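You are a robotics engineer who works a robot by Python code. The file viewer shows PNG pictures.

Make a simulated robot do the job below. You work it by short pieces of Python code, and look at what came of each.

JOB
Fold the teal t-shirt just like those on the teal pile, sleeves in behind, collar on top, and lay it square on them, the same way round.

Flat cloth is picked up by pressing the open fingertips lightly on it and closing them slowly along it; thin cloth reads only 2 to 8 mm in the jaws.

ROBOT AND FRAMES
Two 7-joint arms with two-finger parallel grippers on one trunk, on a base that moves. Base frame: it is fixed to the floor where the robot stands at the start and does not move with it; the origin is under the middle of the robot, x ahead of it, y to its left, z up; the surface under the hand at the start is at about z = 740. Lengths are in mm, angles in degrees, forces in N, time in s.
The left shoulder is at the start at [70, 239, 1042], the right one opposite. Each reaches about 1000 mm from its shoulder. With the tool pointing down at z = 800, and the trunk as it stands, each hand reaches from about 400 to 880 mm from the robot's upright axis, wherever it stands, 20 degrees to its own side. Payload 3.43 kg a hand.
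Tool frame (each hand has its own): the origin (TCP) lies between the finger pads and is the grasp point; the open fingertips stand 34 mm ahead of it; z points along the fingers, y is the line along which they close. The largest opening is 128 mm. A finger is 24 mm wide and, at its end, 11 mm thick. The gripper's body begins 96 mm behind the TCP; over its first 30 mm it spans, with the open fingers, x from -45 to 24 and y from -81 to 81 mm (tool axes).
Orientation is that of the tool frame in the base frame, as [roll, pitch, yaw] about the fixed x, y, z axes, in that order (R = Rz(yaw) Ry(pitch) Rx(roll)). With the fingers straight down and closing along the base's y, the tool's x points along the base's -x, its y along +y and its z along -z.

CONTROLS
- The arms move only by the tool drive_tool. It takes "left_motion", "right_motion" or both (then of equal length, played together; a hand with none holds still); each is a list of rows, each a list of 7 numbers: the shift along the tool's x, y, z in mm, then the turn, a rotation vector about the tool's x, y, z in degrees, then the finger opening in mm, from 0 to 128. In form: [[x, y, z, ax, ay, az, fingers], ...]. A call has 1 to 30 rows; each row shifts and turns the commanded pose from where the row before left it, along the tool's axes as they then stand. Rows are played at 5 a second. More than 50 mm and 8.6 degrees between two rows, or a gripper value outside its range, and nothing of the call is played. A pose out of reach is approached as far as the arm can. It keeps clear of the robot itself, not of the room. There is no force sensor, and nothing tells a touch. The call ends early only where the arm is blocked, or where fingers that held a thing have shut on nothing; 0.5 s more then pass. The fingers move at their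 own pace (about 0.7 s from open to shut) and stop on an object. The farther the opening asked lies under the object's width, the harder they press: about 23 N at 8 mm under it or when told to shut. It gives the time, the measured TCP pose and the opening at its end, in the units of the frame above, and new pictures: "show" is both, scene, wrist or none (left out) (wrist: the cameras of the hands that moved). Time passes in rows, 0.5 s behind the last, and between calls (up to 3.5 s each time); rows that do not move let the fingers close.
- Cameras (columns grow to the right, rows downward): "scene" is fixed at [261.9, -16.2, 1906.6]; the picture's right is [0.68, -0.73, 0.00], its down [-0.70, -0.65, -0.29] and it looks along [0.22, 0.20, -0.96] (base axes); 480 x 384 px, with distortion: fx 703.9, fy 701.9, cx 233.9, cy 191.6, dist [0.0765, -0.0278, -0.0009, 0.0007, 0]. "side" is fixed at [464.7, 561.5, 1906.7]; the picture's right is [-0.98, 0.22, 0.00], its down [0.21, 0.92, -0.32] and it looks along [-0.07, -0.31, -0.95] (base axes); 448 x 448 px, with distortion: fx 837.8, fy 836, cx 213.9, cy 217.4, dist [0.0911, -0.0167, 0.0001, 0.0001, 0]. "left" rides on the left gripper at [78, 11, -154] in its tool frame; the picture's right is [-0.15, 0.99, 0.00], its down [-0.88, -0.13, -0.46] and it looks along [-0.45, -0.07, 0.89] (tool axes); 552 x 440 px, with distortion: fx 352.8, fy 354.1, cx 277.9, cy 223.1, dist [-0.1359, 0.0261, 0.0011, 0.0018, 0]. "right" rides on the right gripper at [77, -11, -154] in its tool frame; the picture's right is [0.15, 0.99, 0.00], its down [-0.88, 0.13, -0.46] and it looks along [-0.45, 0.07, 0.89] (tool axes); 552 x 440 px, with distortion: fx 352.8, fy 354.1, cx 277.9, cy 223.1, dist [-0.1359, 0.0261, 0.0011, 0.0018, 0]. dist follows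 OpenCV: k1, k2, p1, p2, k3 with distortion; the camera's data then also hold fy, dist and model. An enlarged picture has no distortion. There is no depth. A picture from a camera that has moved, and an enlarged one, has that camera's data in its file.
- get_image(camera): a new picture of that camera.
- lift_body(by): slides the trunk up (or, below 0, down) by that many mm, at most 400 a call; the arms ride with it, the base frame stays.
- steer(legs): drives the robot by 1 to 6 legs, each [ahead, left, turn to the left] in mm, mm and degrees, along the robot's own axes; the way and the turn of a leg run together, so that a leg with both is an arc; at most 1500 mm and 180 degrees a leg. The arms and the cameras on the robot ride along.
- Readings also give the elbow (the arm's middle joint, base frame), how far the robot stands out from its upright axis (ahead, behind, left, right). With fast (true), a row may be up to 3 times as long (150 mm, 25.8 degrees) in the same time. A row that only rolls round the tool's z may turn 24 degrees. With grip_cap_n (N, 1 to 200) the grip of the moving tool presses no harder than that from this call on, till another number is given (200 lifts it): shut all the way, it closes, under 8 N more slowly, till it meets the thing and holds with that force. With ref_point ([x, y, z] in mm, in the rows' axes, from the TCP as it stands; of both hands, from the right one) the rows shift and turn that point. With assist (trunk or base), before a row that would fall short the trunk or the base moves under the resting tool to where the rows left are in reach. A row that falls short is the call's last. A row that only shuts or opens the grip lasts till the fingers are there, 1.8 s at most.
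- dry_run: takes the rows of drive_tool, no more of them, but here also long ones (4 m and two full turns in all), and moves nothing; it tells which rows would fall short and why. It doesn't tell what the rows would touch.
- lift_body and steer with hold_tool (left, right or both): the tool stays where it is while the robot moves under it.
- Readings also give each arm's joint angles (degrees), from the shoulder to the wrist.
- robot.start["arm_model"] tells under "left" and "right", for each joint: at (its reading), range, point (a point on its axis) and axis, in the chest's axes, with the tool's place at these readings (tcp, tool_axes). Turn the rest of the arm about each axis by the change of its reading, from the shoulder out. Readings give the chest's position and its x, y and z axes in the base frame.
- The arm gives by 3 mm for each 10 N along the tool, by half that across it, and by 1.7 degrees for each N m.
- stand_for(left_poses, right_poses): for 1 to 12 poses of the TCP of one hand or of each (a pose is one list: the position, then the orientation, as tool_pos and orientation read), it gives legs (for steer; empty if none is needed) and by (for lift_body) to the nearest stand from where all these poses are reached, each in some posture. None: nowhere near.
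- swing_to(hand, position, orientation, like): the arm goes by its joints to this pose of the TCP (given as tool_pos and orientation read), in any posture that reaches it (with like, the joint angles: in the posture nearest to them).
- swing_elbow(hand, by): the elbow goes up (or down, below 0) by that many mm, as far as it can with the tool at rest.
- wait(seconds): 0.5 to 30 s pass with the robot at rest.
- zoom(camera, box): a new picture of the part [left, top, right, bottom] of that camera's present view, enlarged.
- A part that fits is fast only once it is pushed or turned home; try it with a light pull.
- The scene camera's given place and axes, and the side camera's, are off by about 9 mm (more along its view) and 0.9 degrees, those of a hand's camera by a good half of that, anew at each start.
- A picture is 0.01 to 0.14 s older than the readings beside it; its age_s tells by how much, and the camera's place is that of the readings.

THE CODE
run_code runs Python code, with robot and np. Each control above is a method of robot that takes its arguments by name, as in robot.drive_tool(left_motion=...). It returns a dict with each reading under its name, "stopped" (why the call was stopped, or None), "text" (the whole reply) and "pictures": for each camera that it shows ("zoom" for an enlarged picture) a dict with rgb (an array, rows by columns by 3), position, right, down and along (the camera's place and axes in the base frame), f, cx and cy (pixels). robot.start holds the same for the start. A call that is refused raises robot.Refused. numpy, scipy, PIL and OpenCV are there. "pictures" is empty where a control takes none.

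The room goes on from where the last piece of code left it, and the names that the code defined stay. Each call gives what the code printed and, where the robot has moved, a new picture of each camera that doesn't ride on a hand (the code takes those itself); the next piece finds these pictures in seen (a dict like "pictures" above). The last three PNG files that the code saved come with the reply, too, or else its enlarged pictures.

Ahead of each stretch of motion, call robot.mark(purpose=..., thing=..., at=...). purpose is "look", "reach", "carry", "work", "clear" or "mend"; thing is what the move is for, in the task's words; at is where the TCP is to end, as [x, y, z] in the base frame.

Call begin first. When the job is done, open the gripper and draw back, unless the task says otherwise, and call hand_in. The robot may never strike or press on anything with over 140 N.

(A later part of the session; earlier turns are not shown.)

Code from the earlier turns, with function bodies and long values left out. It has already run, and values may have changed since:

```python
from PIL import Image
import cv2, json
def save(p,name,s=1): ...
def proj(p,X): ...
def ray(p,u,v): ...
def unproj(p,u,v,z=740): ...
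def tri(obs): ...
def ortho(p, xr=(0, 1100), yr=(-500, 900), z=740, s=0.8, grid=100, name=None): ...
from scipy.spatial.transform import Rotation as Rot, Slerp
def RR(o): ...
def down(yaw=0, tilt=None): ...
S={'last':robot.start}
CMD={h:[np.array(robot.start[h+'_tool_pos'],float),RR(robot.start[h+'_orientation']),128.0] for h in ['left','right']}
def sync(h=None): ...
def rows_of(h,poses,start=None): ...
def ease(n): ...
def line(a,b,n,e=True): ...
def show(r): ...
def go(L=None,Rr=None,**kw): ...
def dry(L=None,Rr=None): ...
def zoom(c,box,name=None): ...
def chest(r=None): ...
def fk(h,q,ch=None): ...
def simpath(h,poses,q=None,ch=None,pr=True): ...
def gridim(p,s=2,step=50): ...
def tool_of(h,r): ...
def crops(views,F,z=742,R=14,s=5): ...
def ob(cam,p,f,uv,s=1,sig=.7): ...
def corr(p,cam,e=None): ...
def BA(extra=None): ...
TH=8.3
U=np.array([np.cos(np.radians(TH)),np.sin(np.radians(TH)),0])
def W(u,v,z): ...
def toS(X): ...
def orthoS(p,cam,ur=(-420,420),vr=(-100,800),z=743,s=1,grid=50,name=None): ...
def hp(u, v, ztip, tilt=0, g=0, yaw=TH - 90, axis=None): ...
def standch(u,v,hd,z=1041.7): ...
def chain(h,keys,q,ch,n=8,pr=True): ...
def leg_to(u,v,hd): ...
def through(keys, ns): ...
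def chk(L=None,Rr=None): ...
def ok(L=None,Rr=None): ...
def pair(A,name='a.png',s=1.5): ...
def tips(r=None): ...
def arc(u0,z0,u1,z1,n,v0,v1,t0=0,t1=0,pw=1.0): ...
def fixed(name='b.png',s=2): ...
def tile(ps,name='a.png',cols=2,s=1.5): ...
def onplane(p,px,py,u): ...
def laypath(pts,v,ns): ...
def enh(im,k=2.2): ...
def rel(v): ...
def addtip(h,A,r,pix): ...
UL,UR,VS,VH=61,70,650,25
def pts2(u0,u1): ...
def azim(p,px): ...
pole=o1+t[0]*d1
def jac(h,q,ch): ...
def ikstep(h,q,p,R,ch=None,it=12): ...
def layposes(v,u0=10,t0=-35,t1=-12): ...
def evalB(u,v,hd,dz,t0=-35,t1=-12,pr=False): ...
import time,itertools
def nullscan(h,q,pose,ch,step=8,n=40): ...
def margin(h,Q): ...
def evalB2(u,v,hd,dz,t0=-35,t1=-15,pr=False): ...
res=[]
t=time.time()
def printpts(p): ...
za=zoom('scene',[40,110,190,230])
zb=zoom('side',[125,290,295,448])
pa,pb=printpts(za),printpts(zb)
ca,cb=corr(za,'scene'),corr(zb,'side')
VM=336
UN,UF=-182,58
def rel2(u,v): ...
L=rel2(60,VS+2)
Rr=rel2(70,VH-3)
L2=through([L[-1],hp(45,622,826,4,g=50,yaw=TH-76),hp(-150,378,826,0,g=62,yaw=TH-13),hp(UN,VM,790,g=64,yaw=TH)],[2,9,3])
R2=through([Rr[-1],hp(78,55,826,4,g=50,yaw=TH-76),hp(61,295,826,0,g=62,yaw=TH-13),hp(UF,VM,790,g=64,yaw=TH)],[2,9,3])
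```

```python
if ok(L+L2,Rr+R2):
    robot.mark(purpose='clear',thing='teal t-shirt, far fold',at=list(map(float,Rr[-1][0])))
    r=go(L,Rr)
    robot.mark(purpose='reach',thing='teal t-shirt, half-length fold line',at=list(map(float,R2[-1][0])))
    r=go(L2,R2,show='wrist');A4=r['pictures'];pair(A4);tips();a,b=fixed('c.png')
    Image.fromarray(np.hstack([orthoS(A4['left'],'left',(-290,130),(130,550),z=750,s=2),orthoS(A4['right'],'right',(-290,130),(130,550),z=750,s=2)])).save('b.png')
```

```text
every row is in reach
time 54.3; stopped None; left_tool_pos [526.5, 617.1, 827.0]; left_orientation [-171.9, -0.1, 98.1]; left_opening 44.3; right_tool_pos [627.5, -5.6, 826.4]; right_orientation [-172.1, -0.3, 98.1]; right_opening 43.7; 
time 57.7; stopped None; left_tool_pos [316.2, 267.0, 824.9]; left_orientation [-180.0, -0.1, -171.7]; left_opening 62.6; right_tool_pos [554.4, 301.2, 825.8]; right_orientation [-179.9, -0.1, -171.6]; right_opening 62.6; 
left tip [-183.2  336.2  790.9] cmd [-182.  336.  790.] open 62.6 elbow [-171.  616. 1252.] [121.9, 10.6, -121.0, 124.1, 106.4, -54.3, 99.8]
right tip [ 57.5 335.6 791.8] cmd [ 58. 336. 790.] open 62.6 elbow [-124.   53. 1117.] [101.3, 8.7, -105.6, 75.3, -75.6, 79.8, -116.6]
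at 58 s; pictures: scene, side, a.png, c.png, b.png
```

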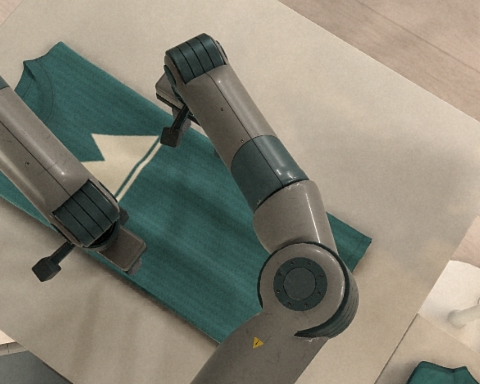

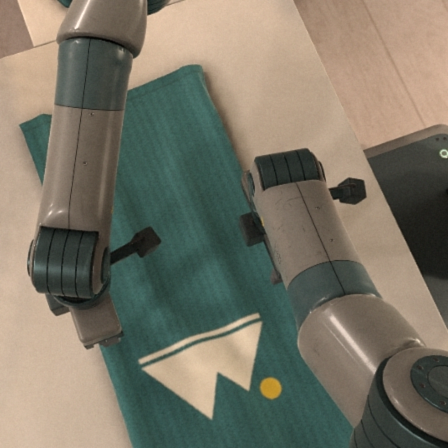

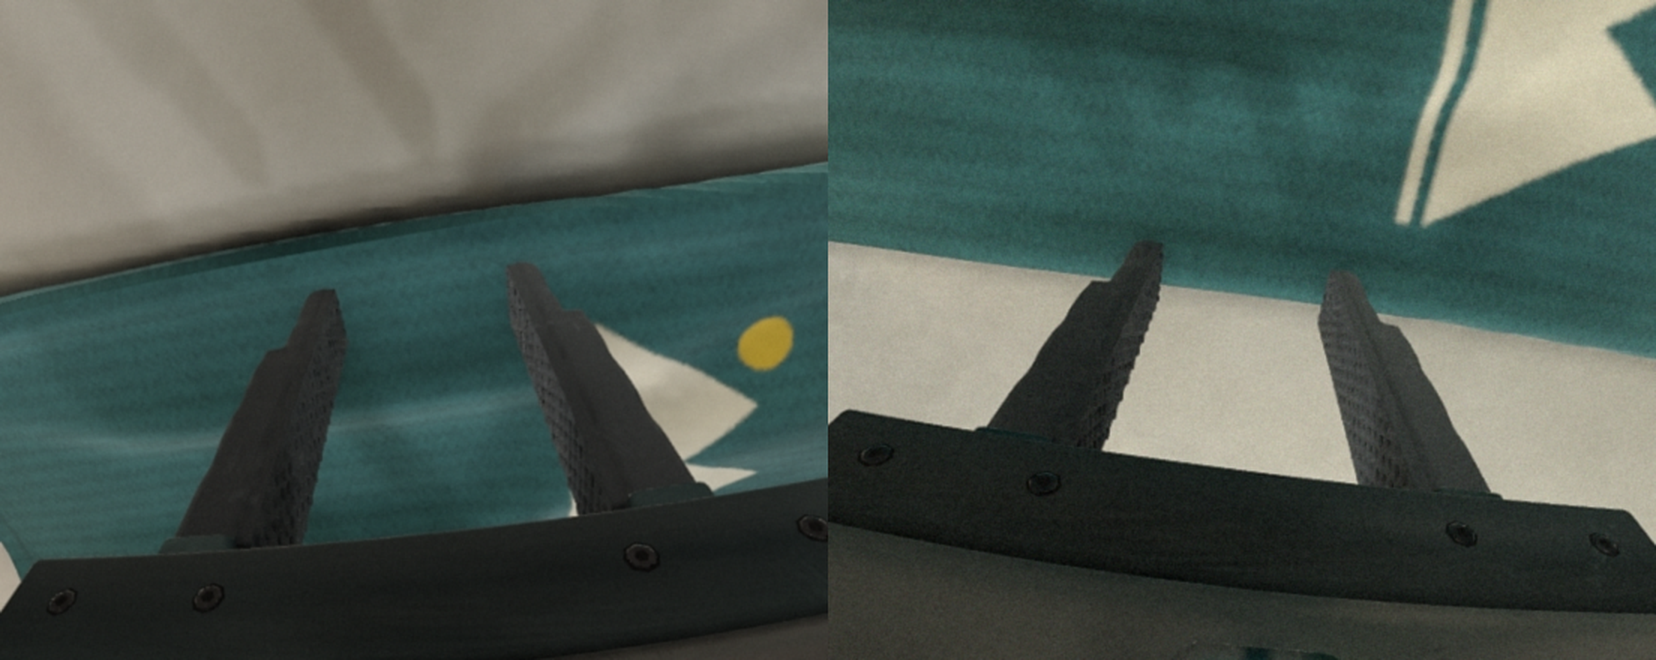

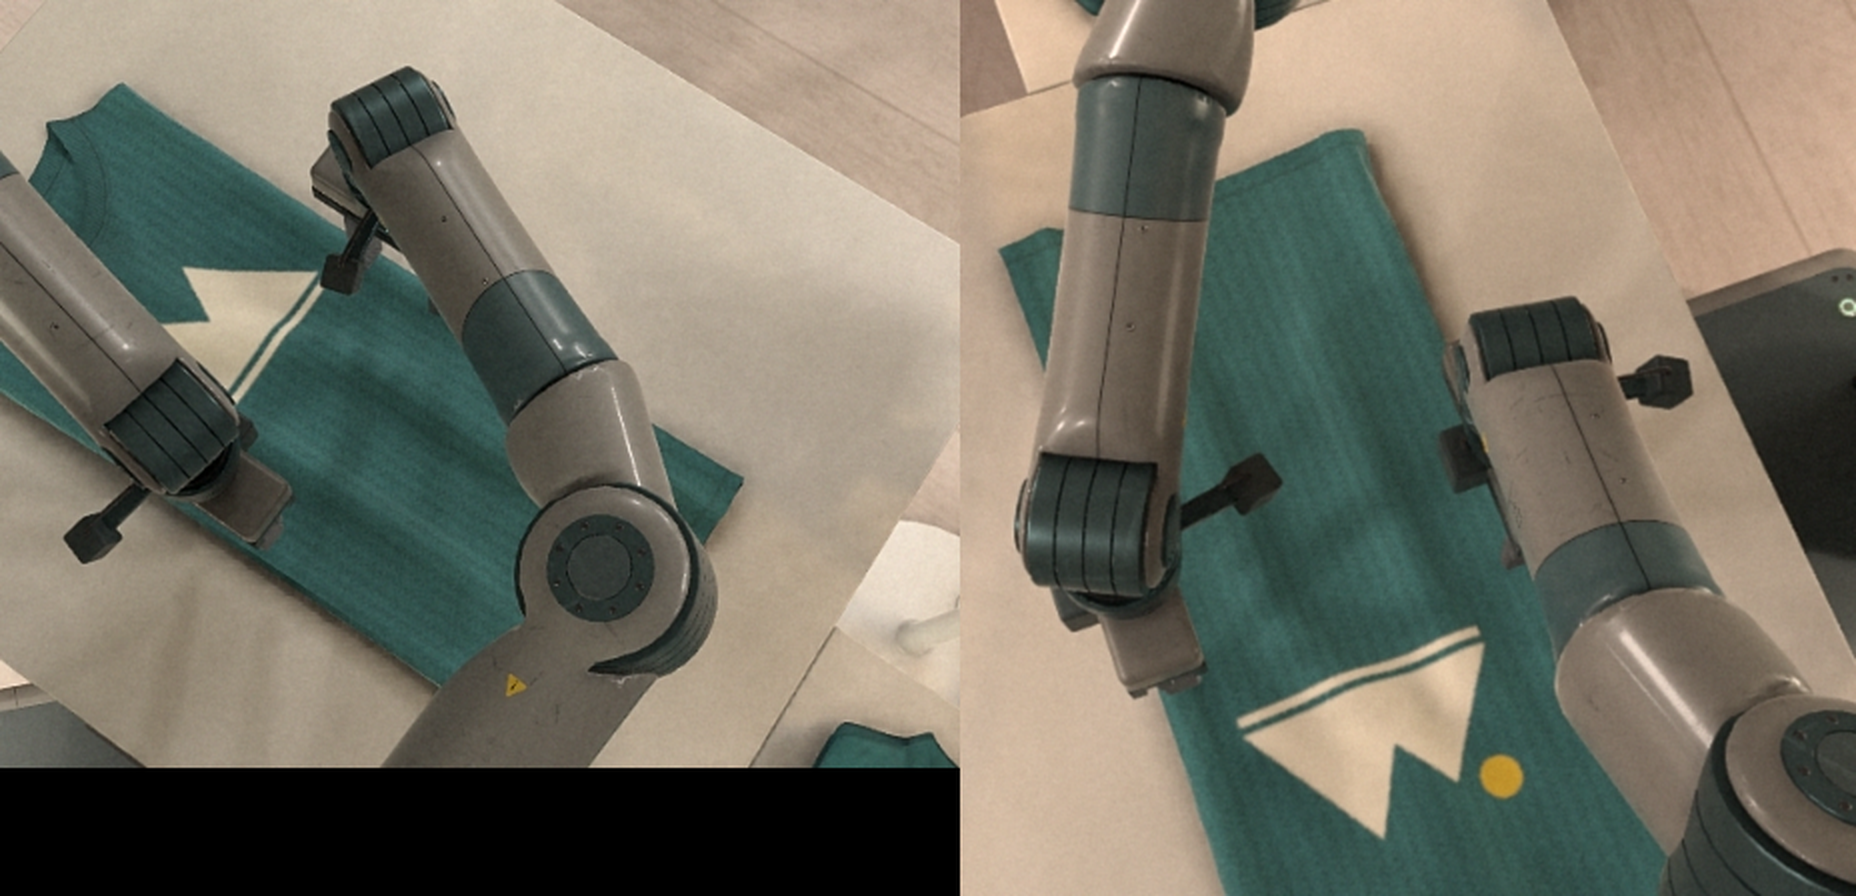

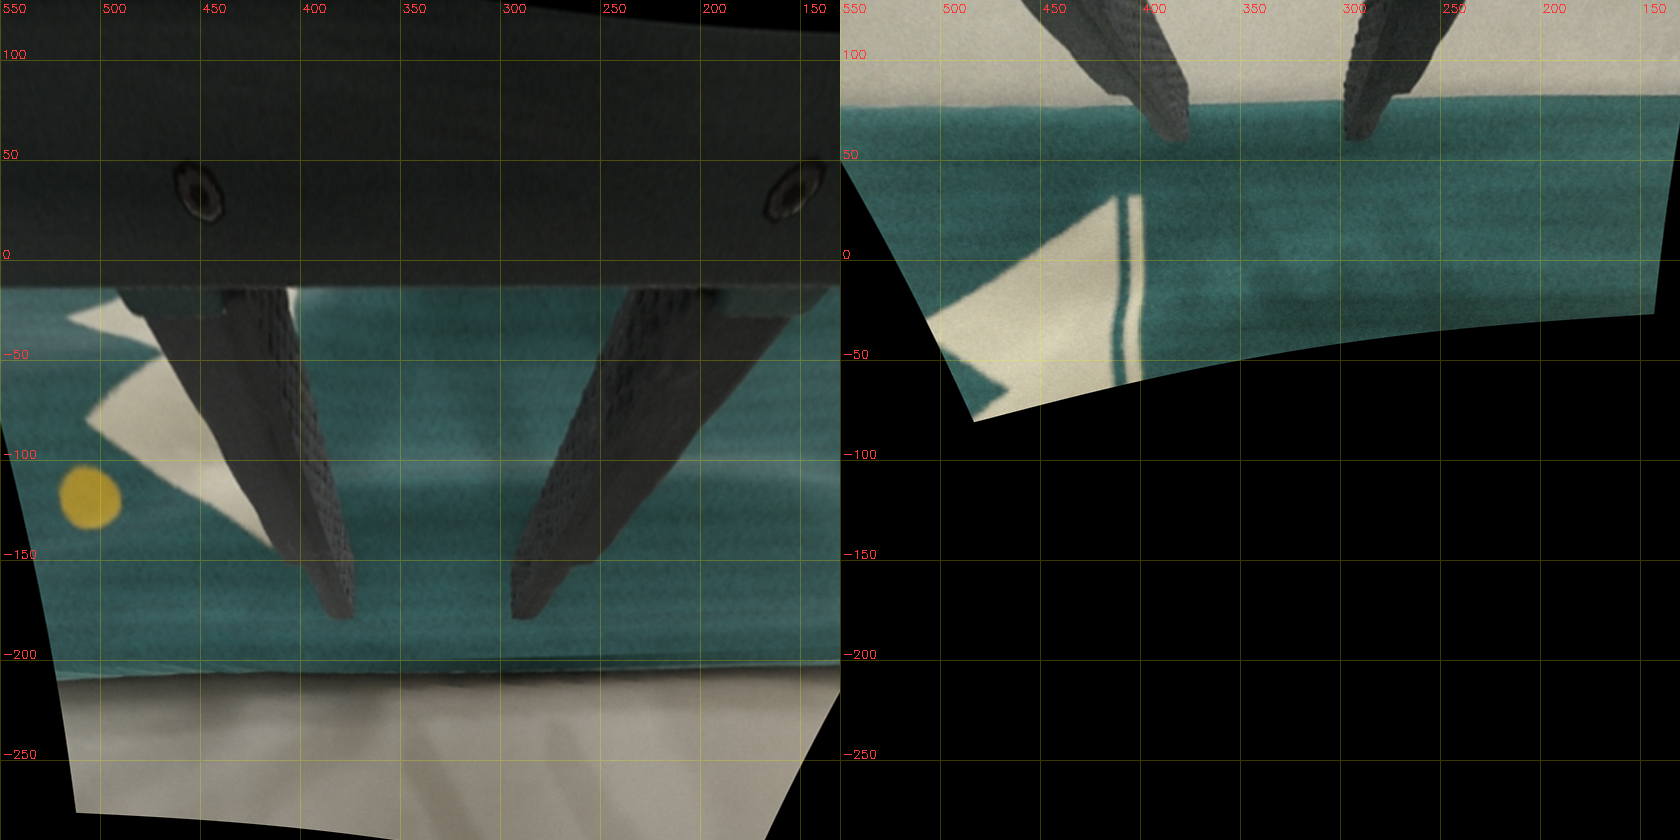

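```python
UN,UF,VN,VF=-180,56,335,338
zs=(774,760,750,744,741)
L=[hp(UN,VN,z-1,g=64,yaw=TH) for z in zs];Rr=[hp(UF,VF,z-.5,g=64,yaw=TH) for z in zs]
robot.mark(purpose='reach',thing='teal t-shirt, half-length fold line',at=list(map(float,Rr[-1][0])))
r=go(L,Rr);tips()
gs=[57,50,43,36,29,22,15,0]
L=[hp(UN,VN,740,g=g,yaw=TH) for g in gs];Rr=[hp(UF,VF,740.5,g=g,yaw=TH) for g in gs]
robot.mark(purpose='work',thing='teal t-shirt, pinch half-length fold line',at=list(map(float,Rr[-1][0])))
r=go(L,Rr,show='wrist');A3=r['pictures'];pair(A3);tips();a,b=fixed()
tile([zoom('left',[200,110,360,240]),zoom('right',[200,120,360,250])],'c.png')
```

```text
time 59.2; stopped None; left_tool_pos [319.2, 266.3, 777.6]; left_orientation [180.0, 0.0, -171.8]; left_opening 62.6; right_tool_pos [552.2, 302.9, 779.5]; right_orientation [179.9, 0.1, -171.7]; right_opening 62.6; 
left tip [-180.2  335.1  743.6] cmd [-180.  335.  740.] open 62.6 elbow [-155.  600. 1224.] [117.7, 8.2, -125.1, 123.4, 99.7, -50.8, 103.3]
right tip [ 55.7 337.7 745.5] cmd [ 56.  338.  740.5] open 62.6 elbow [-120.   54. 1090.] [97.7, 8.4, -107.1, 75.6, -78.7, 76.4, -115.6]
time 66.9; stopped None; left_tool_pos [318.9, 266.3, 777.6]; left_orientation [180.0, 0.2, -171.9]; left_opening 8.4; right_tool_pos [552.2, 303.1, 779.2]; right_orientation [179.9, 0.2, -171.8]; right_opening 7.8; 
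left tip [-180.4  335.1  743.6] cmd [-180.  335.  740.] open 8.4 elbow [-155.  600. 1224.] [117.7, 8.2, -125.0, 123.5, 99.5, -50.8, 103.6]
right tip [ 55.8 337.9 745.2] cmd [ 56.  338.  740.5] open 7.8 elbow [-119.   54. 1089.] [97.7, 8.4, -107.0, 75.6, -78.7, 76.4, -115.5]
at 67 s; pictures: scene, side, a.png, b.png, c.png
```

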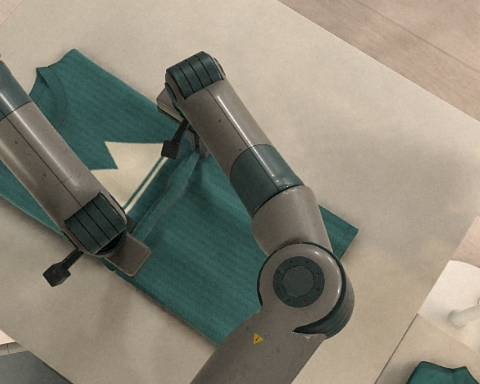

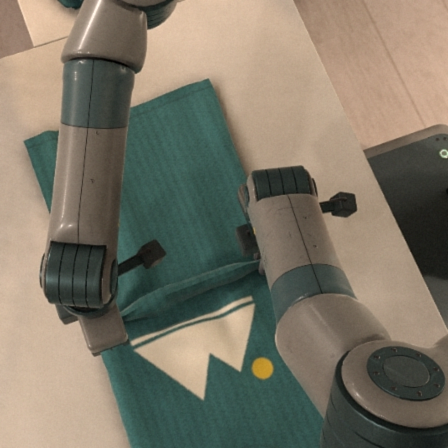

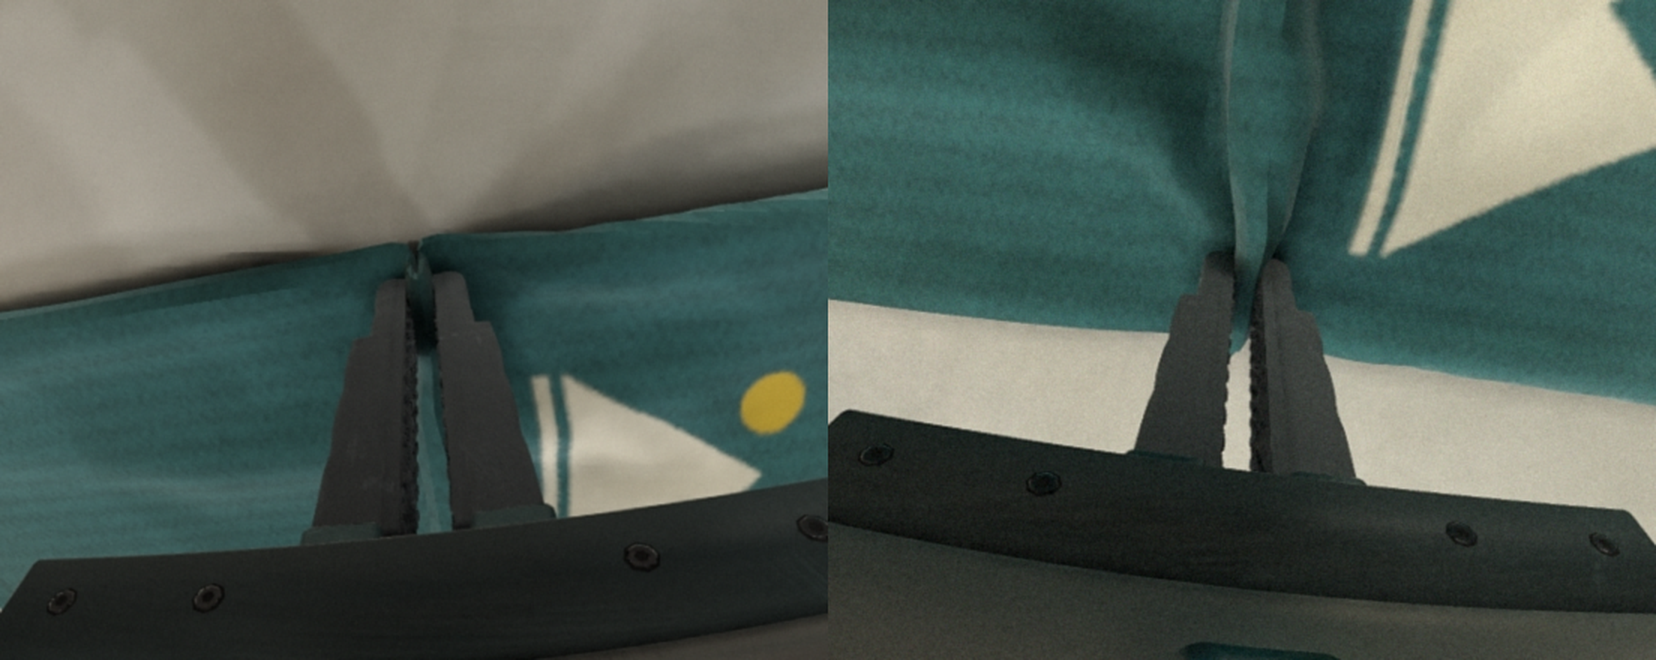

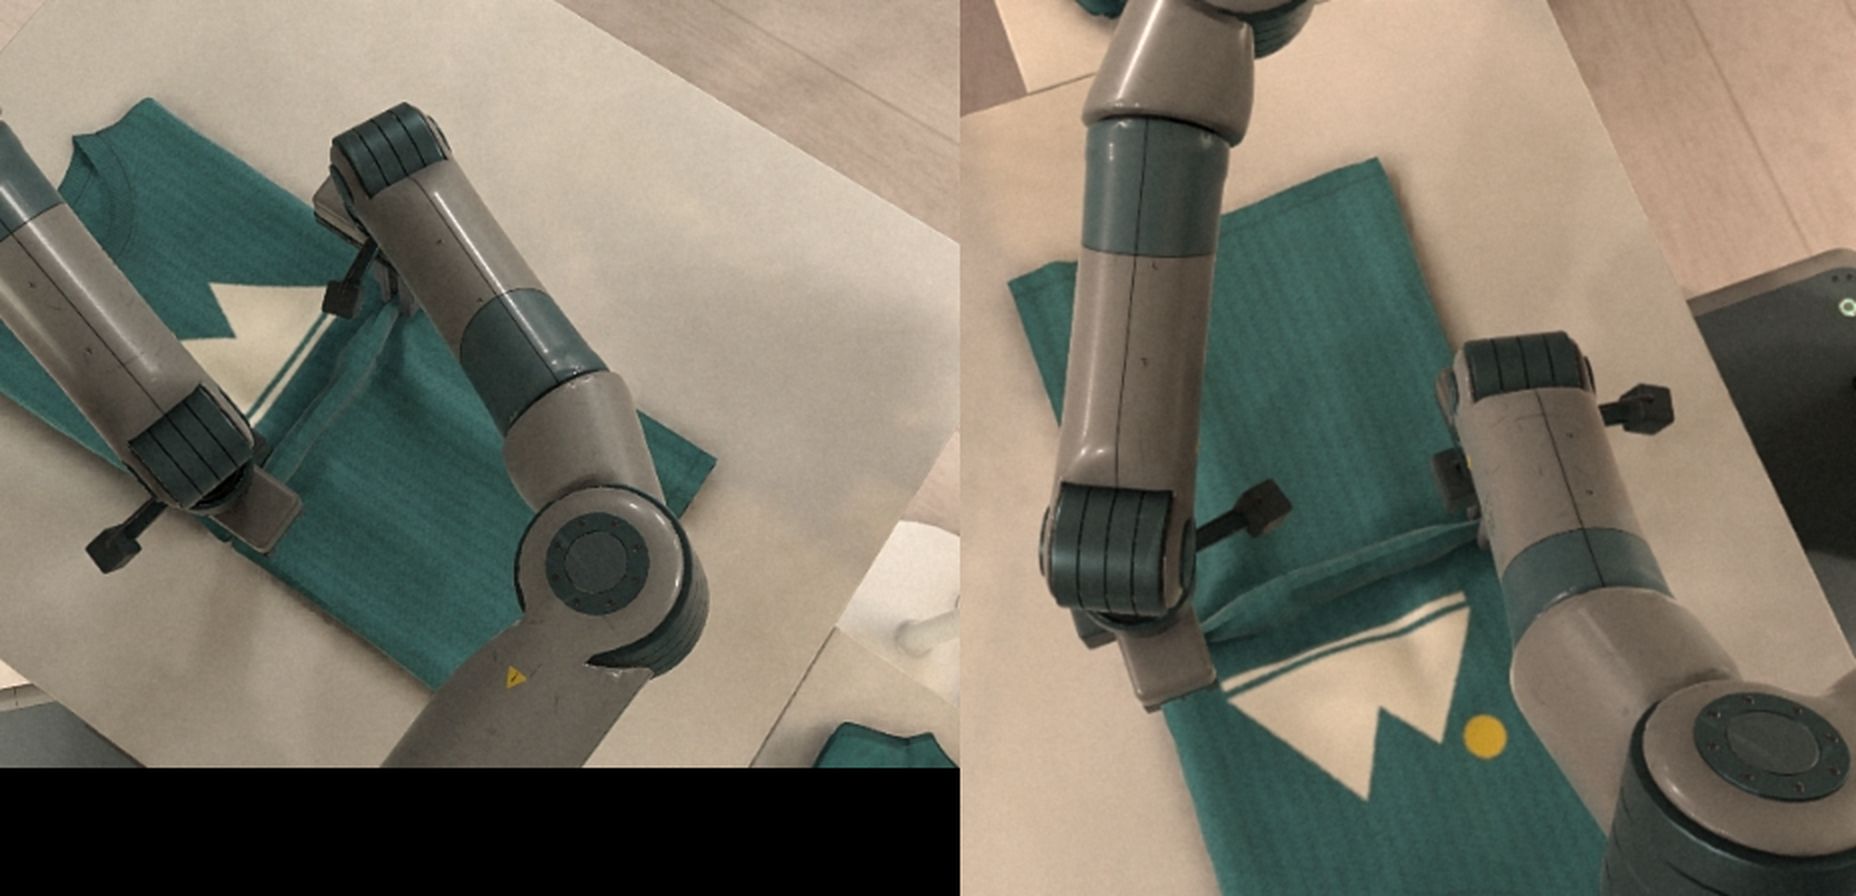

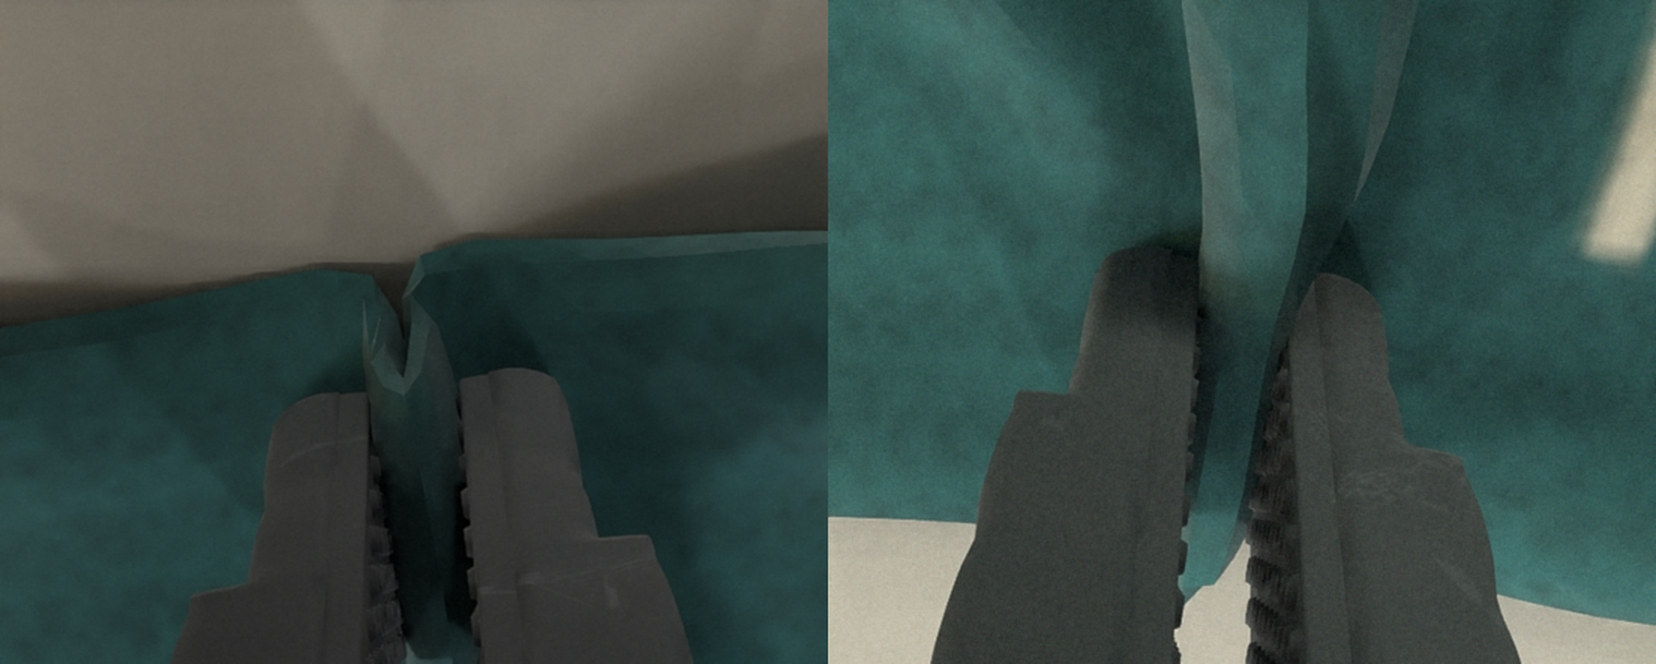

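```python
L=line(hp(UN,VN,742,yaw=TH),hp(UN-1.5,VN,822,yaw=TH),5);Rr=line(hp(UF,VF,743,yaw=TH),hp(UF+1.5,VF,822,yaw=TH),5)
robot.mark(purpose='work',thing='teal t-shirt, fold in half',at=list(map(float,W(UF,VF,1176))))
r=go(L,Rr);tips()
if min(r['left_opening'],r['right_opening'])>4 and not r['stopped']:
    r=robot.lift_body(by=320);S['last']=r;show(r)
    for h in CMD: CMD[h][0]=CMD[h][0]+[0,0,320]
    tips();print(r['chest position'],r['trunk travel left (down, up)'])
A3={c:robot.get_image(camera=c)['pictures'][c] for c in ['left','right']};pair(A3);a,b=fixed()
```

```text
time 68.7; stopped None; left_tool_pos [317.4, 266.7, 856.8]; left_orientation [-180.0, 0.0, -171.8]; left_opening 8.1; right_tool_pos [553.0, 303.0, 857.6]; right_orientation [-180.0, 0.0, -171.8]; right_opening 7.8; 
left tip [-181.9  335.7  822.8] cmd [-181.5  335.   822. ] open 8.1 elbow [-184.  625. 1269.] [124.6, 11.9, -118.5, 123.4, 111.1, -56.8, 96.8]
right tip [ 56.4 337.6 823.6] cmd [ 57.5 338.  822. ] open 7.8 elbow [-128.   53. 1135.] [103.7, 8.6, -104.4, 75.1, -73.8, 81.8, -116.7]
time 73.2; stopped None; left_tool_pos [318.1, 266.5, 1175.9]; left_orientation [-180.0, -0.1, -171.9]; left_opening 8.1; right_tool_pos [554.4, 303.0, 1176.2]; right_orientation [-180.0, 0.0, -171.8]; right_opening 7.8; 
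left tip [-181.3  335.4 1141.9] cmd [-181.5  335.  1142. ] open 8.1 elbow [-184.  623. 1592.] [124.9, 11.6, -118.9, 123.5, 111.2, -56.2, 96.8]
right tip [  57.8  337.4 1142.2] cmd [  57.5  338.  1142. ] open 7.8 elbow [-128.   53. 1456.] [103.9, 8.6, -104.9, 75.2, -73.5, 81.4, -116.7]
[-102.6, 198.4, 1360.9] [-841.0, 99.0]
at 74 s; pictures: scene, side, a.png, b.png
```

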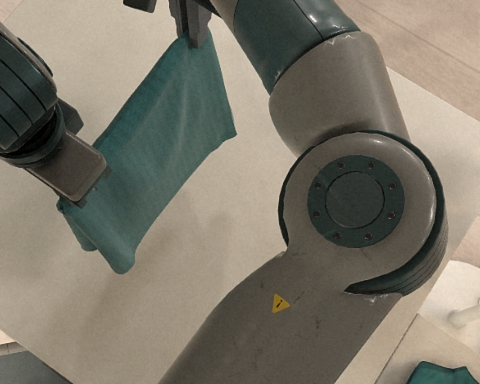

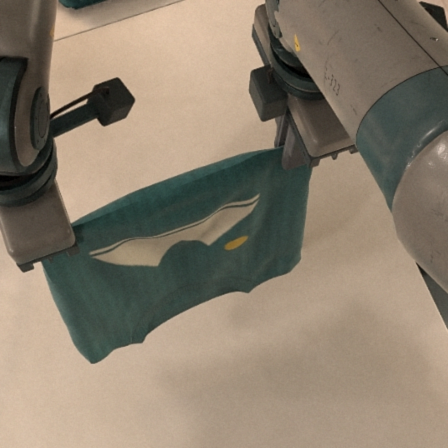

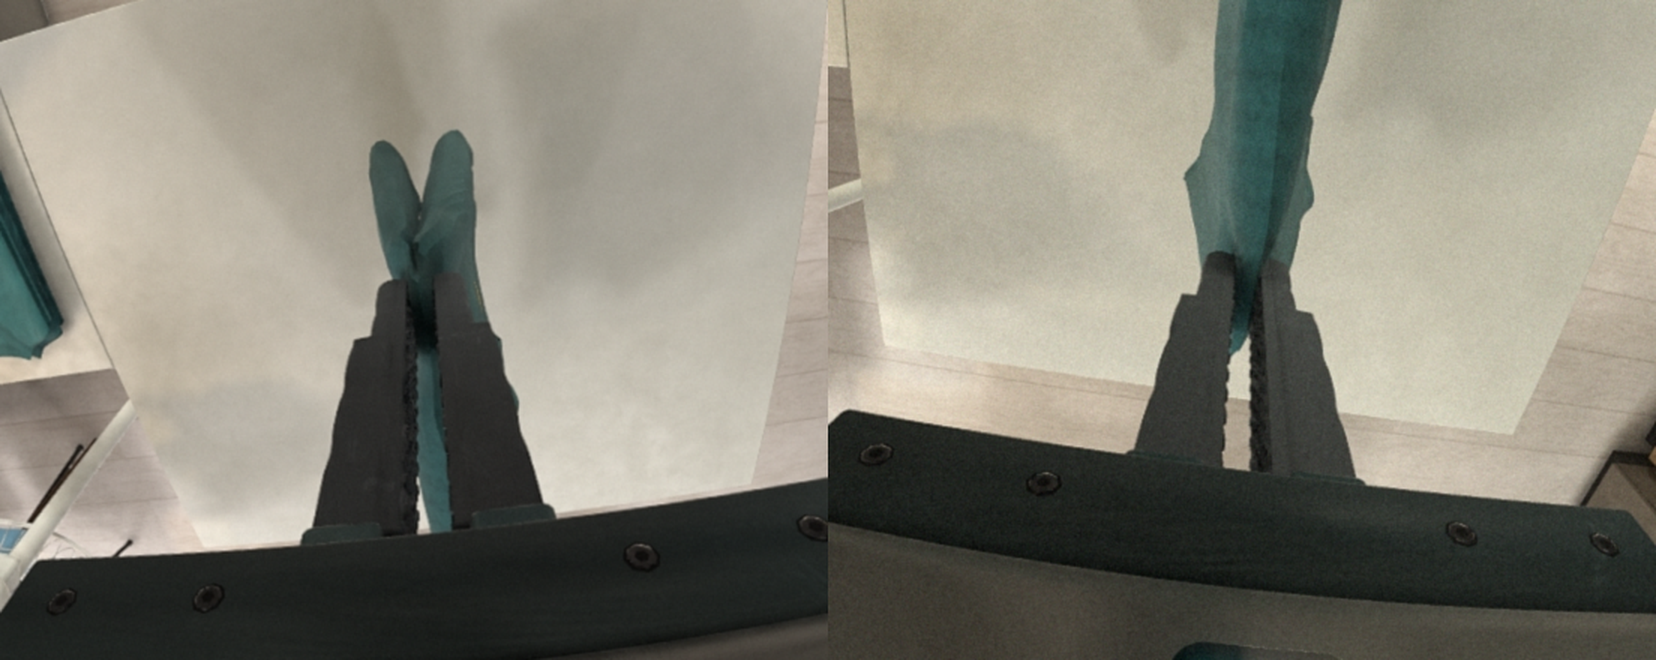

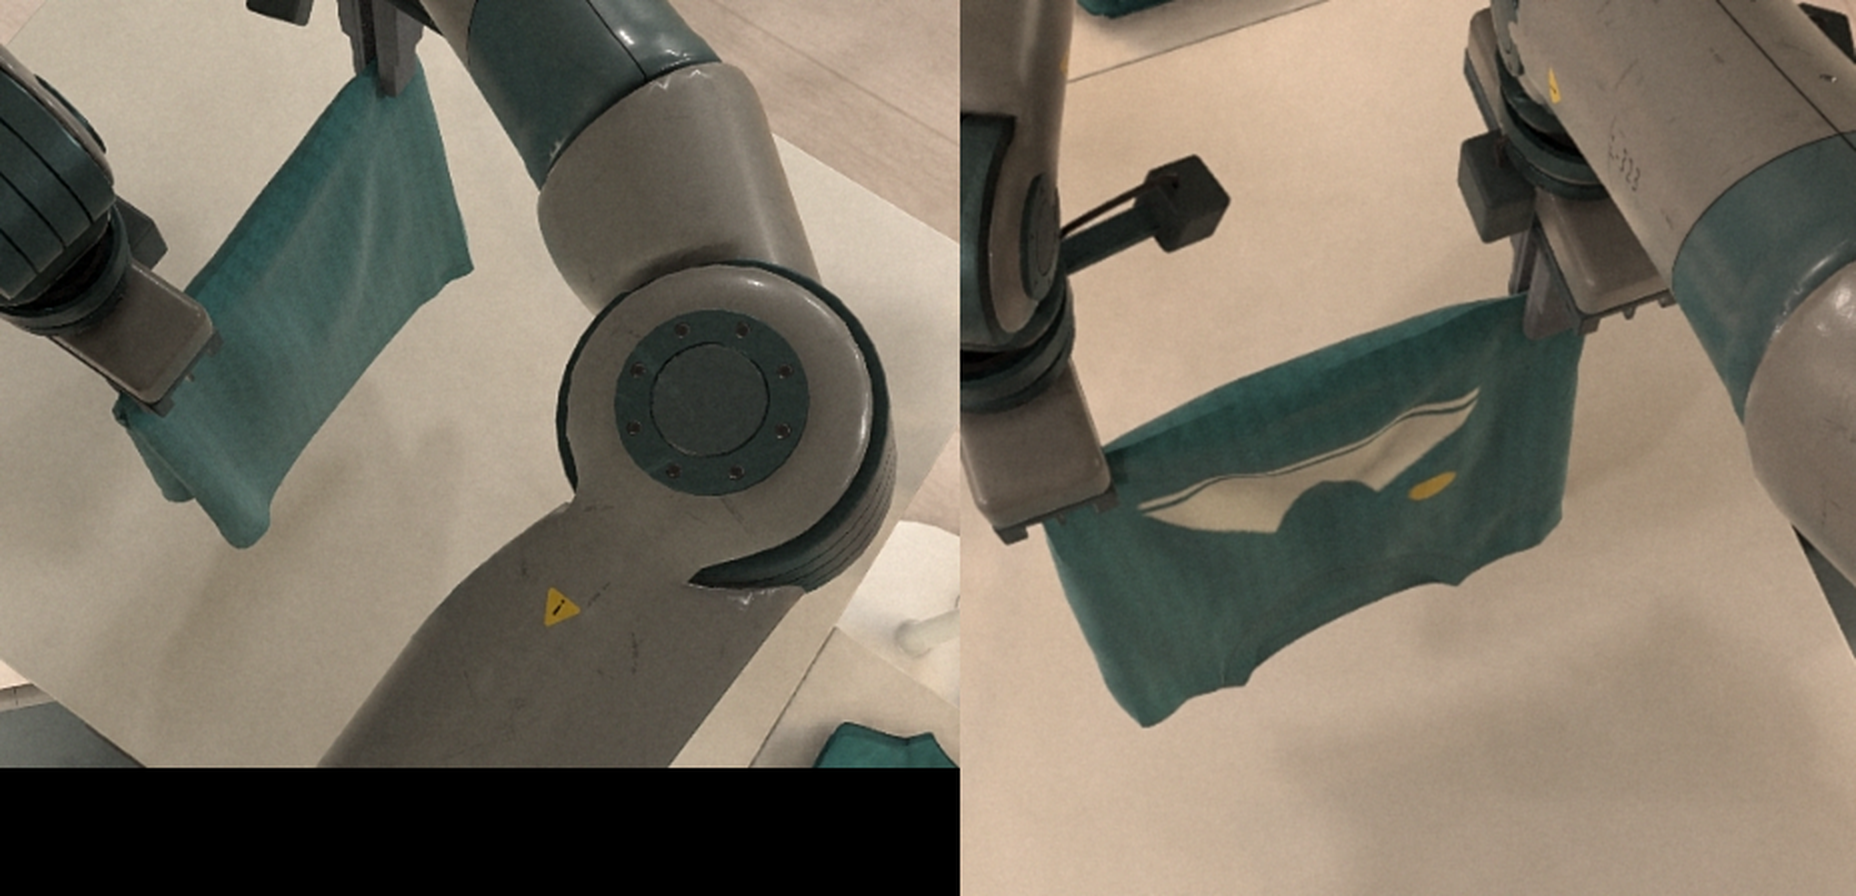

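```python
HALF=119.5
def pairpose(uc,vc,z,rot,tilt,g=0,half=None):
    # rot: turn of the ridge from its pick direction (-90 = as on the pile); returns left, right poses
    half=HALF if half is None else half
    Rz=Rot.from_euler('z',rot,degrees=True);d=Rz.apply(U);ax=-d
    out=[]
    for sg in (-1,1):
        R=down(TH+rot,ax*tilt);p=W(uc,vc,z)+sg*half*d
        out.append((p-34*R.apply([0,0,1]),R,g))
    return out
print([toS(x[0]).round() for x in pairpose(0,-299,1100,-90,-38)],toS(hp(0,-299,1100,-38)[0]).round())
chA=chest();xA,yA,hA=S['last']['robot x, y, heading'];sA=toS([xA,yA,0])
def relA(B,uc,vc):
    d=Rot.from_euler('z',-B[2],degrees=True).apply([uc-B[0],vc-B[1],0]);d=Rot.from_euler('z',hA-TH,degrees=True).apply(d)
    return sA[0]+d[0],sA[1]+d[1],-90-B[2]+(hA-TH)
def turnpath(B,uc,vc,tilt,n=14):
    u1,v1,r1=relA(B,uc,vc);u0,v0=(UN+UF)/2,(VN+VF)/2;r0=0.7
    ps=[pairpose(u0+(u1-u0)*t,v0+(v1-v0)*t,1142,r0+(r1-r0)*t,tilt*t) for t in ease(n)]
    return [p[0] for p in ps],[p[1] for p in ps]
def fullsim(B,t1,uc=-130,vc=-225,t0=-38,u0=20,pr=False):
    L,Rr=turnpath(B,uc,vc,t0)
    oL=simpath('left',L,None,chA,False);oR=simpath('right',Rr,None,chA,False)
    ch=standch(B[0],B[1],TH+B[2],1361)
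    ps=[pairpose(uc+(u0-uc)*t,vc+(-299-vc)*t,1142,-90,t0) for t in (0,.5,1)]+[pairpose(u0+(-343-u0)*s,-299,1142+(795-1142)*s,-90,t0+(t1-t0)*s) for s in np.linspace(.2,1,5)]+[pairpose(-400,-280,880,-90,t1)]
    o=simpath('left',[p[0] for p in ps],oL[-1][0],ch,False);QLl=np.array([x[0] for x in o])
    print(B,t1,'turn margins',round(margin('left',[x[0] for x in oL])),round(margin('right',[x[0] for x in oR])),'elbow z',oR[-1][1][2].round(),'left margin',round(margin('left',QLl)))
    if pr: print(QLl.round())
    out=[]
    for q0 in nullscan('right',oR[-1][0],Rr[-1],chA,step=12,n=16):
        o=simpath('right',[p[1] for p in ps],q0,ch,False);Q=np.array([x[0] for x in o]);E=np.array([toS(x[1]) for x in o])
        if E[:,1].min()>-420: out.append((int(jac('right',q0,chA)[2][3][2]),int(q0[2]),int(E[:,1].min()),int(margin('right',Q))))
        if pr and abs(q0[2]+15)<8: print(Q.round(),E.round())
    print('   (elbow z, j3, min v, margin)',out)
for B in [(-740,140,-35),(-720,150,-35),(-700,160,-40),(-760,130,-30)]:
    for t1 in (-25,-38): fullsim(B,t1)
```

```text
[array([ -21., -180., 1127.]), array([ -21., -419., 1127.])] [ -21. -299. 1127.]
(-740, 140, -35) -25 turn margins 12 32 elbow z 1428.0 left margin 7
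   (elbow z, j3, min v, margin) [(1161, -37, -404, 15), (1141, -30, -371, 15), (1126, -23, -335, 15), (1115, -17, -311, 10), (1109, -11, -290, 4), (1107, -5, -276, -1)]
(-740, 140, -35) -38 turn margins 12 32 elbow z 1428.0 left margin -1
   (elbow z, j3, min v, margin) [(1184, -44, -418, 15), (1161, -37, -387, 15), (1141, -30, -357, 15), (1126, -23, -332, 15), (1115, -17, -308, 10), (1109, -11, -288, 4), (1107, -5, -276, -1), (1562, -146, -415, -45)]
(-720, 150, -35) -25 turn margins 13 32 elbow z 1427.0 left margin 4
   (elbow z, j3, min v, margin) [(1157, -36, -400, 23), (1137, -29, -368, 19), (1120, -23, -335, 15), (1109, -16, -311, 11), (1102, -11, -289, 6), (1100, -5, -273, 0)]
(-720, 150, -35) -38 turn margins 13 32 elbow z 1427.0 left margin -4
   (elbow z, j3, min v, margin) [(1182, -43, -411, 23), (1157, -36, -384, 23), (1137, -29, -358, 19), (1120, -23, -332, 15), (1109, -16, -308, 11), (1102, -11, -288, 6), (1100, -5, -273, 0), (1566, -147, -407, -45)]
(-700, 160, -40) -25 turn margins 11 32 elbow z 1426.0 left margin 6
   (elbow z, j3, min v, margin) [(1179, -43, -399, 18), (1155, -36, -371, 18), (1136, -30, -340, 18), (1121, -23, -316, 14), (1111, -17, -293, 11), (1106, -11, -275, 5), (1105, -5, -263, 0)]
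(-700, 160, -40) -38 turn margins 11 32 elbow z 1426.0 left margin -2
   (elbow z, j3, min v, margin) [(1205, -51, -409, 18), (1179, -43, -389, 18), (1155, -36, -365, 18), (1136, -30, -339, 18), (1121, -23, -312, 14), (1111, -17, -292, 11), (1106, -11, -273, 5), (1105, -5, -263, 0), (1561, -144, -411, -41), (1573, -148, -411, -41)]
(-760, 130, -30) -25 turn margins 14 32 elbow z 1429.0 left margin 5
   (elbow z, j3, min v, margin) [(1142, -29, -399, 20), (1125, -23, -362, 16), (1113, -16, -328, 11), (1106, -10, -304, 5), (1103, -4, -285, 0)]
(-760, 130, -30) -38 turn margins 14 32 elbow z 1429.0 left margin -2
   (elbow z, j3, min v, margin) [(1163, -36, -417, 20), (1142, -29, -381, 20), (1125, -23, -351, 16), (1113, -16, -325, 11), (1106, -10, -302, 5), (1103, -4, -285, 0), (1566, -148, -415, -48)]
at 74 s; pictures: none, as the robot has not moved
```

```python
B=(-740,140,-35)
L,Rr=turnpath(B,-130,-225,-38,n=16);chk(L,Rr)
if ok(L,Rr):
    robot.mark(purpose='carry',thing='teal t-shirt',at=list(map(float,Rr[-1][0])))
    r=go(L,Rr);tips()
    if not r['stopped']:
        r=robot.swing_elbow(hand='right',by=float(1126-r['right_elbow'][2]));S['last']=r;print(r['text']);tips()
    A3={c:robot.get_image(camera=c)['pictures'][c] for c in ['left','right']};pair(A3)
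```

```text
left 16 step 18.2 5.3 elbow v 611.0 623.0 q [ 124.   10. -135.  115.   77.  -72.   47.] [ 124.   12. -119.  122.  112.  -58.   94.]
right 16 step 10.6 5.3 elbow v -89.0 49.0 q [ 100.    9. -109.   73. -104.   44. -117.] [ 103.   28. -103.   93.  -73.   81.  -51.]
every row is in reach
time 78.0; stopped None; left_tool_pos [488.1, 421.0, 1169.1]; left_orientation [141.9, -0.1, 133.1]; left_opening 8.1; right_tool_pos [652.7, 246.2, 1170.2]; right_orientation [142.0, 0.0, 133.1]; right_opening 7.8; 
left tip [  26.4  475.8 1142.3] cmd [  27.5  475.8 1142. ] open 8.1 elbow [-165.  656. 1548.] [118.9, 15.7, -127.1, 116.5, 73.6, -78.5, 45.1]
right tip [ 164.1  279.  1143.4] cmd [ 163.9  279.5 1142. ] open 7.8 elbow [-162.  -91. 1430.] [101.5, 28.6, -108.1, 93.8, -104.6, 44.7, -50.3]
time: 81.0
left_tool_pos: [488.0, 421.6, 1169.2]
left_orientation: [141.8, -0.1, 133.1]
left_opening: 8.1
left_joint angles: [118.9, 15.7, -127.0, 116.5, 73.6, -78.6, 45.1]
left_elbow: [288.0, 586.0, 1547.0]
right_tool_pos: [651.9, 246.2, 1170.0]
right_orientation: [142.1, 0.0, 133.0]
right_opening: 7.8
right_joint angles: [52.4, 5.2, -22.0, 93.9, -148.3, 100.7, -90.0]
right_elbow: [351.0, -7.0, 1124.0]
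trunk travel left (down, up): [-841.0, 99.0]
robot x, y, heading: [-108.7, 198.0, 8.1]
stands out: [790.0, 300.0, 410.0, 330.0]
chest position: [-102.7, 198.8, 1361.0]
chest axes: [[0.9904, 0.1379, -0.0047], [-0.1379, 0.9904, -0.0005], [0.0046, 0.0011, 1.0]]
left tip [  26.5  476.4 1142.5] cmd [  27.5  475.8 1142. ] open 8.1 elbow [-165.  656. 1547.] [118.9, 15.7, -127.0, 116.5, 73.6, -78.6, 45.1]
right tip [ 163.3  279.  1143.2] cmd [ 163.9  279.5 1142. ] open 7.8 elbow [-188.   60. 1124.] [52.4, 5.2, -22.0, 93.9, -148.3, 100.7, -90.0]
at 81 s; pictures: scene, side, a.png
```

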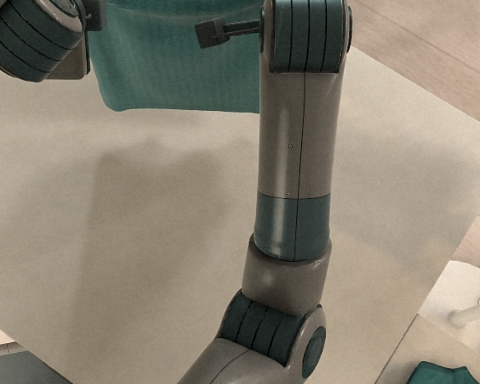

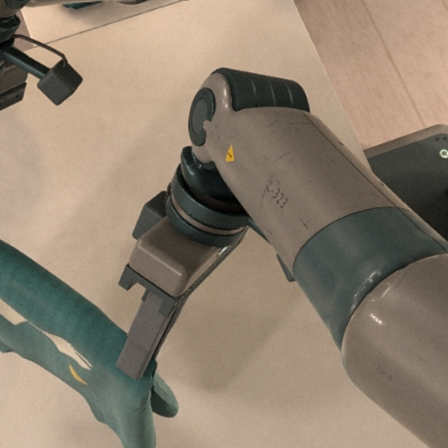

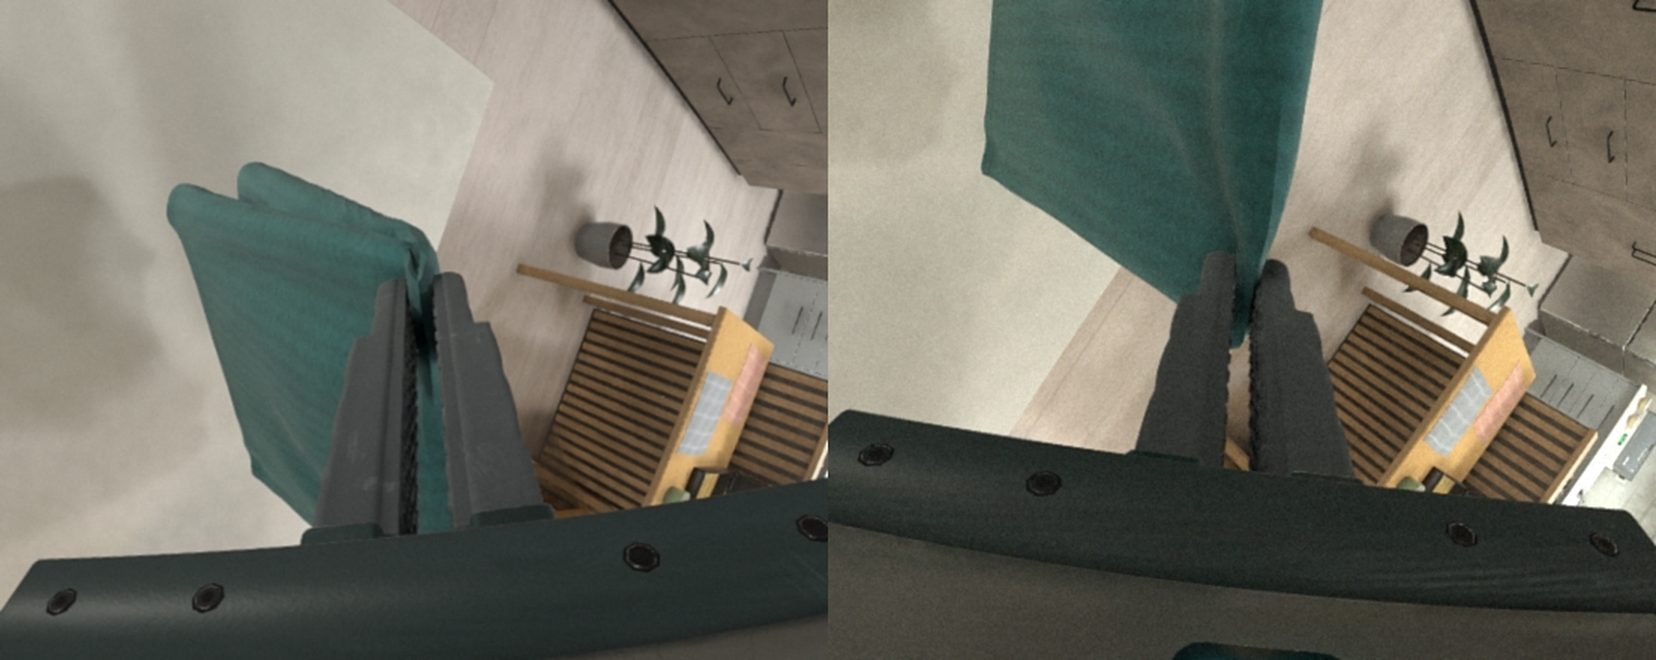

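```python
def sweep(legs):
    x,y,h=S['last']['robot x, y, heading'];p=toS([x,y,0]);p[2]=0;h=h-TH
    pts={k:Rot.from_euler('z',-h,degrees=True).apply(toS(v)-p) for k,v in dict(tip=np.array(S['last']['right_tool_pos'])+34*CMD['right'][1].apply([0,0,1]),elb=S['last']['right_elbow']).items()}
    for lg in legs:
        for i in range(40):
            p=p+Rot.from_euler('z',h+lg[2]/80,degrees=True).apply([lg[0]/40,lg[1]/40,0]);h+=lg[2]/40
            if i%5==4:
                t=p+Rot.from_euler('z',h,degrees=True).apply(pts['tip']);e=p+Rot.from_euler('z',h,degrees=True).apply(pts['elb'])
                print(p[:2].round(),round(h),t[:2].round(),e[:2].round(),np.linalg.norm(t[:2]-pole).round())
lg=leg_to(B[0],B[1],TH+B[2]);print(lg);sweep([lg])
```

```text
[-64.33396772793779, -222.0467049406763, -34.8]
[-623.  302.] -5 [148. 193.] [-219.    1.] 517.0
[-634.  275.] -9 [126. 108.] [-254.  -55.] 438.0
[-647.  250.] -13 [98. 25.] [-294. -109.] 369.0
[-662.  225.] -18 [ 64. -55.] [-337. -159.] 313.0
[-679.  202.] -22 [  24. -133.] [-384. -206.] 282.0
[-698.  180.] -26 [ -22. -207.] [-434. -249.] 282.0
[-718.  159.] -31 [ -74. -278.] [-488. -289.] 314.0
[-740.  140.] -35 [-131. -345.] [-544. -324.] 370.0
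at 81 s; pictures: none, as the robot has not moved
```

```python
def legs_via(ws):
    x,y,h0=S['last']['robot x, y, heading'];out=[]
    for u,v,hd in ws:
        T=W(u,v,0);th=TH+hd-h0
        d=Rot.from_euler('z',-(h0+th/2),degrees=True).apply([T[0]-x,T[1]-y,0]);k=np.sinc(np.radians(th/2)/np.pi)
        out.append([float(d[0]/k),float(d[1]/k),float(th)]);x,y,h0=T[0],T[1],TH+hd
    return out
lgs=legs_via([(-745,250,-16),B]);print(lgs);sweep(lgs)
old=S['last']
robot.mark(purpose='carry',thing='teal t-shirt',at=list(map(float,W(-151,-345,1169))))
r=robot.steer(legs=lgs);S['last']=r;print(r['text'])
def rebase(old,new):
    x0,y0,h0=old['robot x, y, heading'];x1,y1,h1=new['robot x, y, heading'];Rz=Rot.from_euler('z',h1-h0,degrees=True)
    for h in CMD:
        CMD[h][0]=Rz.apply(CMD[h][0]-[x0,y0,0])+[x1,y1,0];CMD[h][1]=Rz*CMD[h][1]
rebase(old,r);tips();print(toS([*r['robot x, y, heading'][:2],0]))
A5={c:robot.get_image(camera=c)['pictures'][c] for c in ['left','right']};pair(A5)
```

```text
[[-119.39558965502692, -97.30490406882271, -15.799999999999999], [52.107573585828526, -97.5783109218043, -19.0]]
[-629.  317.] -2 [146. 241.] [-213.   34.] 564.0
[-644.  306.] -4 [127. 203.] [-239.    8.] 530.0
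[-660.  295.] -6 [107. 165.] [-265.  -16.] 498.0
[-677.  285.] -8 [ 86. 129.] [-292.  -40.] 470.0
[-693.  275.] -10 [63. 93.] [-320.  -63.] 444.0
[-710.  266.] -12 [40. 58.] [-349.  -84.] 423.0
[-727.  258.] -14 [15. 24.] [-379. -105.] 406.0
[-745.  250.] -16 [-11. -10.] [-409. -125.] 395.0
[-742.  236.] -18 [-20. -54.] [-422. -152.] 368.0
[-740.  223.] -21 [-31. -97.] [-437. -179.] 346.0
[-739.  209.] -23 [ -43. -140.] [-452. -205.] 331.0
[-738.  195.] -26 [ -57. -182.] [-468. -230.] 324.0
[-738.  181.] -28 [ -73. -224.] [-486. -255.] 324.0
[-738.  168.] -30 [ -91. -265.] [-505. -278.] 332.0
[-739.  154.] -33 [-110. -305.] [-524. -302.] 348.0
[-740.  140.] -35 [-131. -345.] [-544. -324.] 370.0
time: 84.3
left_tool_pos: [411.8, -165.4, 1170.1]
left_orientation: [141.8, -0.2, 98.4]
left_opening: 8.1
left_joint angles: [119.5, 14.5, -126.3, 117.4, 74.3, -79.8, 46.6]
left_elbow: [335.0, 78.0, 1552.0]
right_tool_pos: [446.3, -403.1, 1170.0]
right_orientation: [142.0, 0.0, 98.3]
right_opening: 7.4
right_joint angles: [51.6, 6.1, -21.3, 96.6, -147.5, 101.8, -89.7]
right_elbow: [47.0, -443.0, 1120.0]
trunk travel left (down, up): [-841.0, 99.0]
robot x, y, heading: [-206.8, -8.2, -26.6]
stands out: [800.0, 300.0, 410.0, 330.0]
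chest position: [-187.2, -8.3, 1362.1]
chest axes: [[0.8925, -0.4508, -0.0136], [0.4507, 0.8926, -0.0065], [0.015, -0.0003, 0.9999]]
left tip [-129.9 -105.3 1143.4] cmd [-129.9 -105.1 1142. ] open 8.1 elbow [-192.  146. 1552.] [119.5, 14.5, -126.3, 117.4, 74.3, -79.8, 46.6]
right tip [-130.2 -345.7 1143.2] cmd [-129.5 -344.1 1142. ] open 7.4 elbow [-552. -328. 1120.] [51.6, 6.1, -21.3, 96.6, -147.5, 101.8, -89.7]
[-740.34146816  139.38060291    0.        ]
at 85 s; pictures: scene, side, a.png
```

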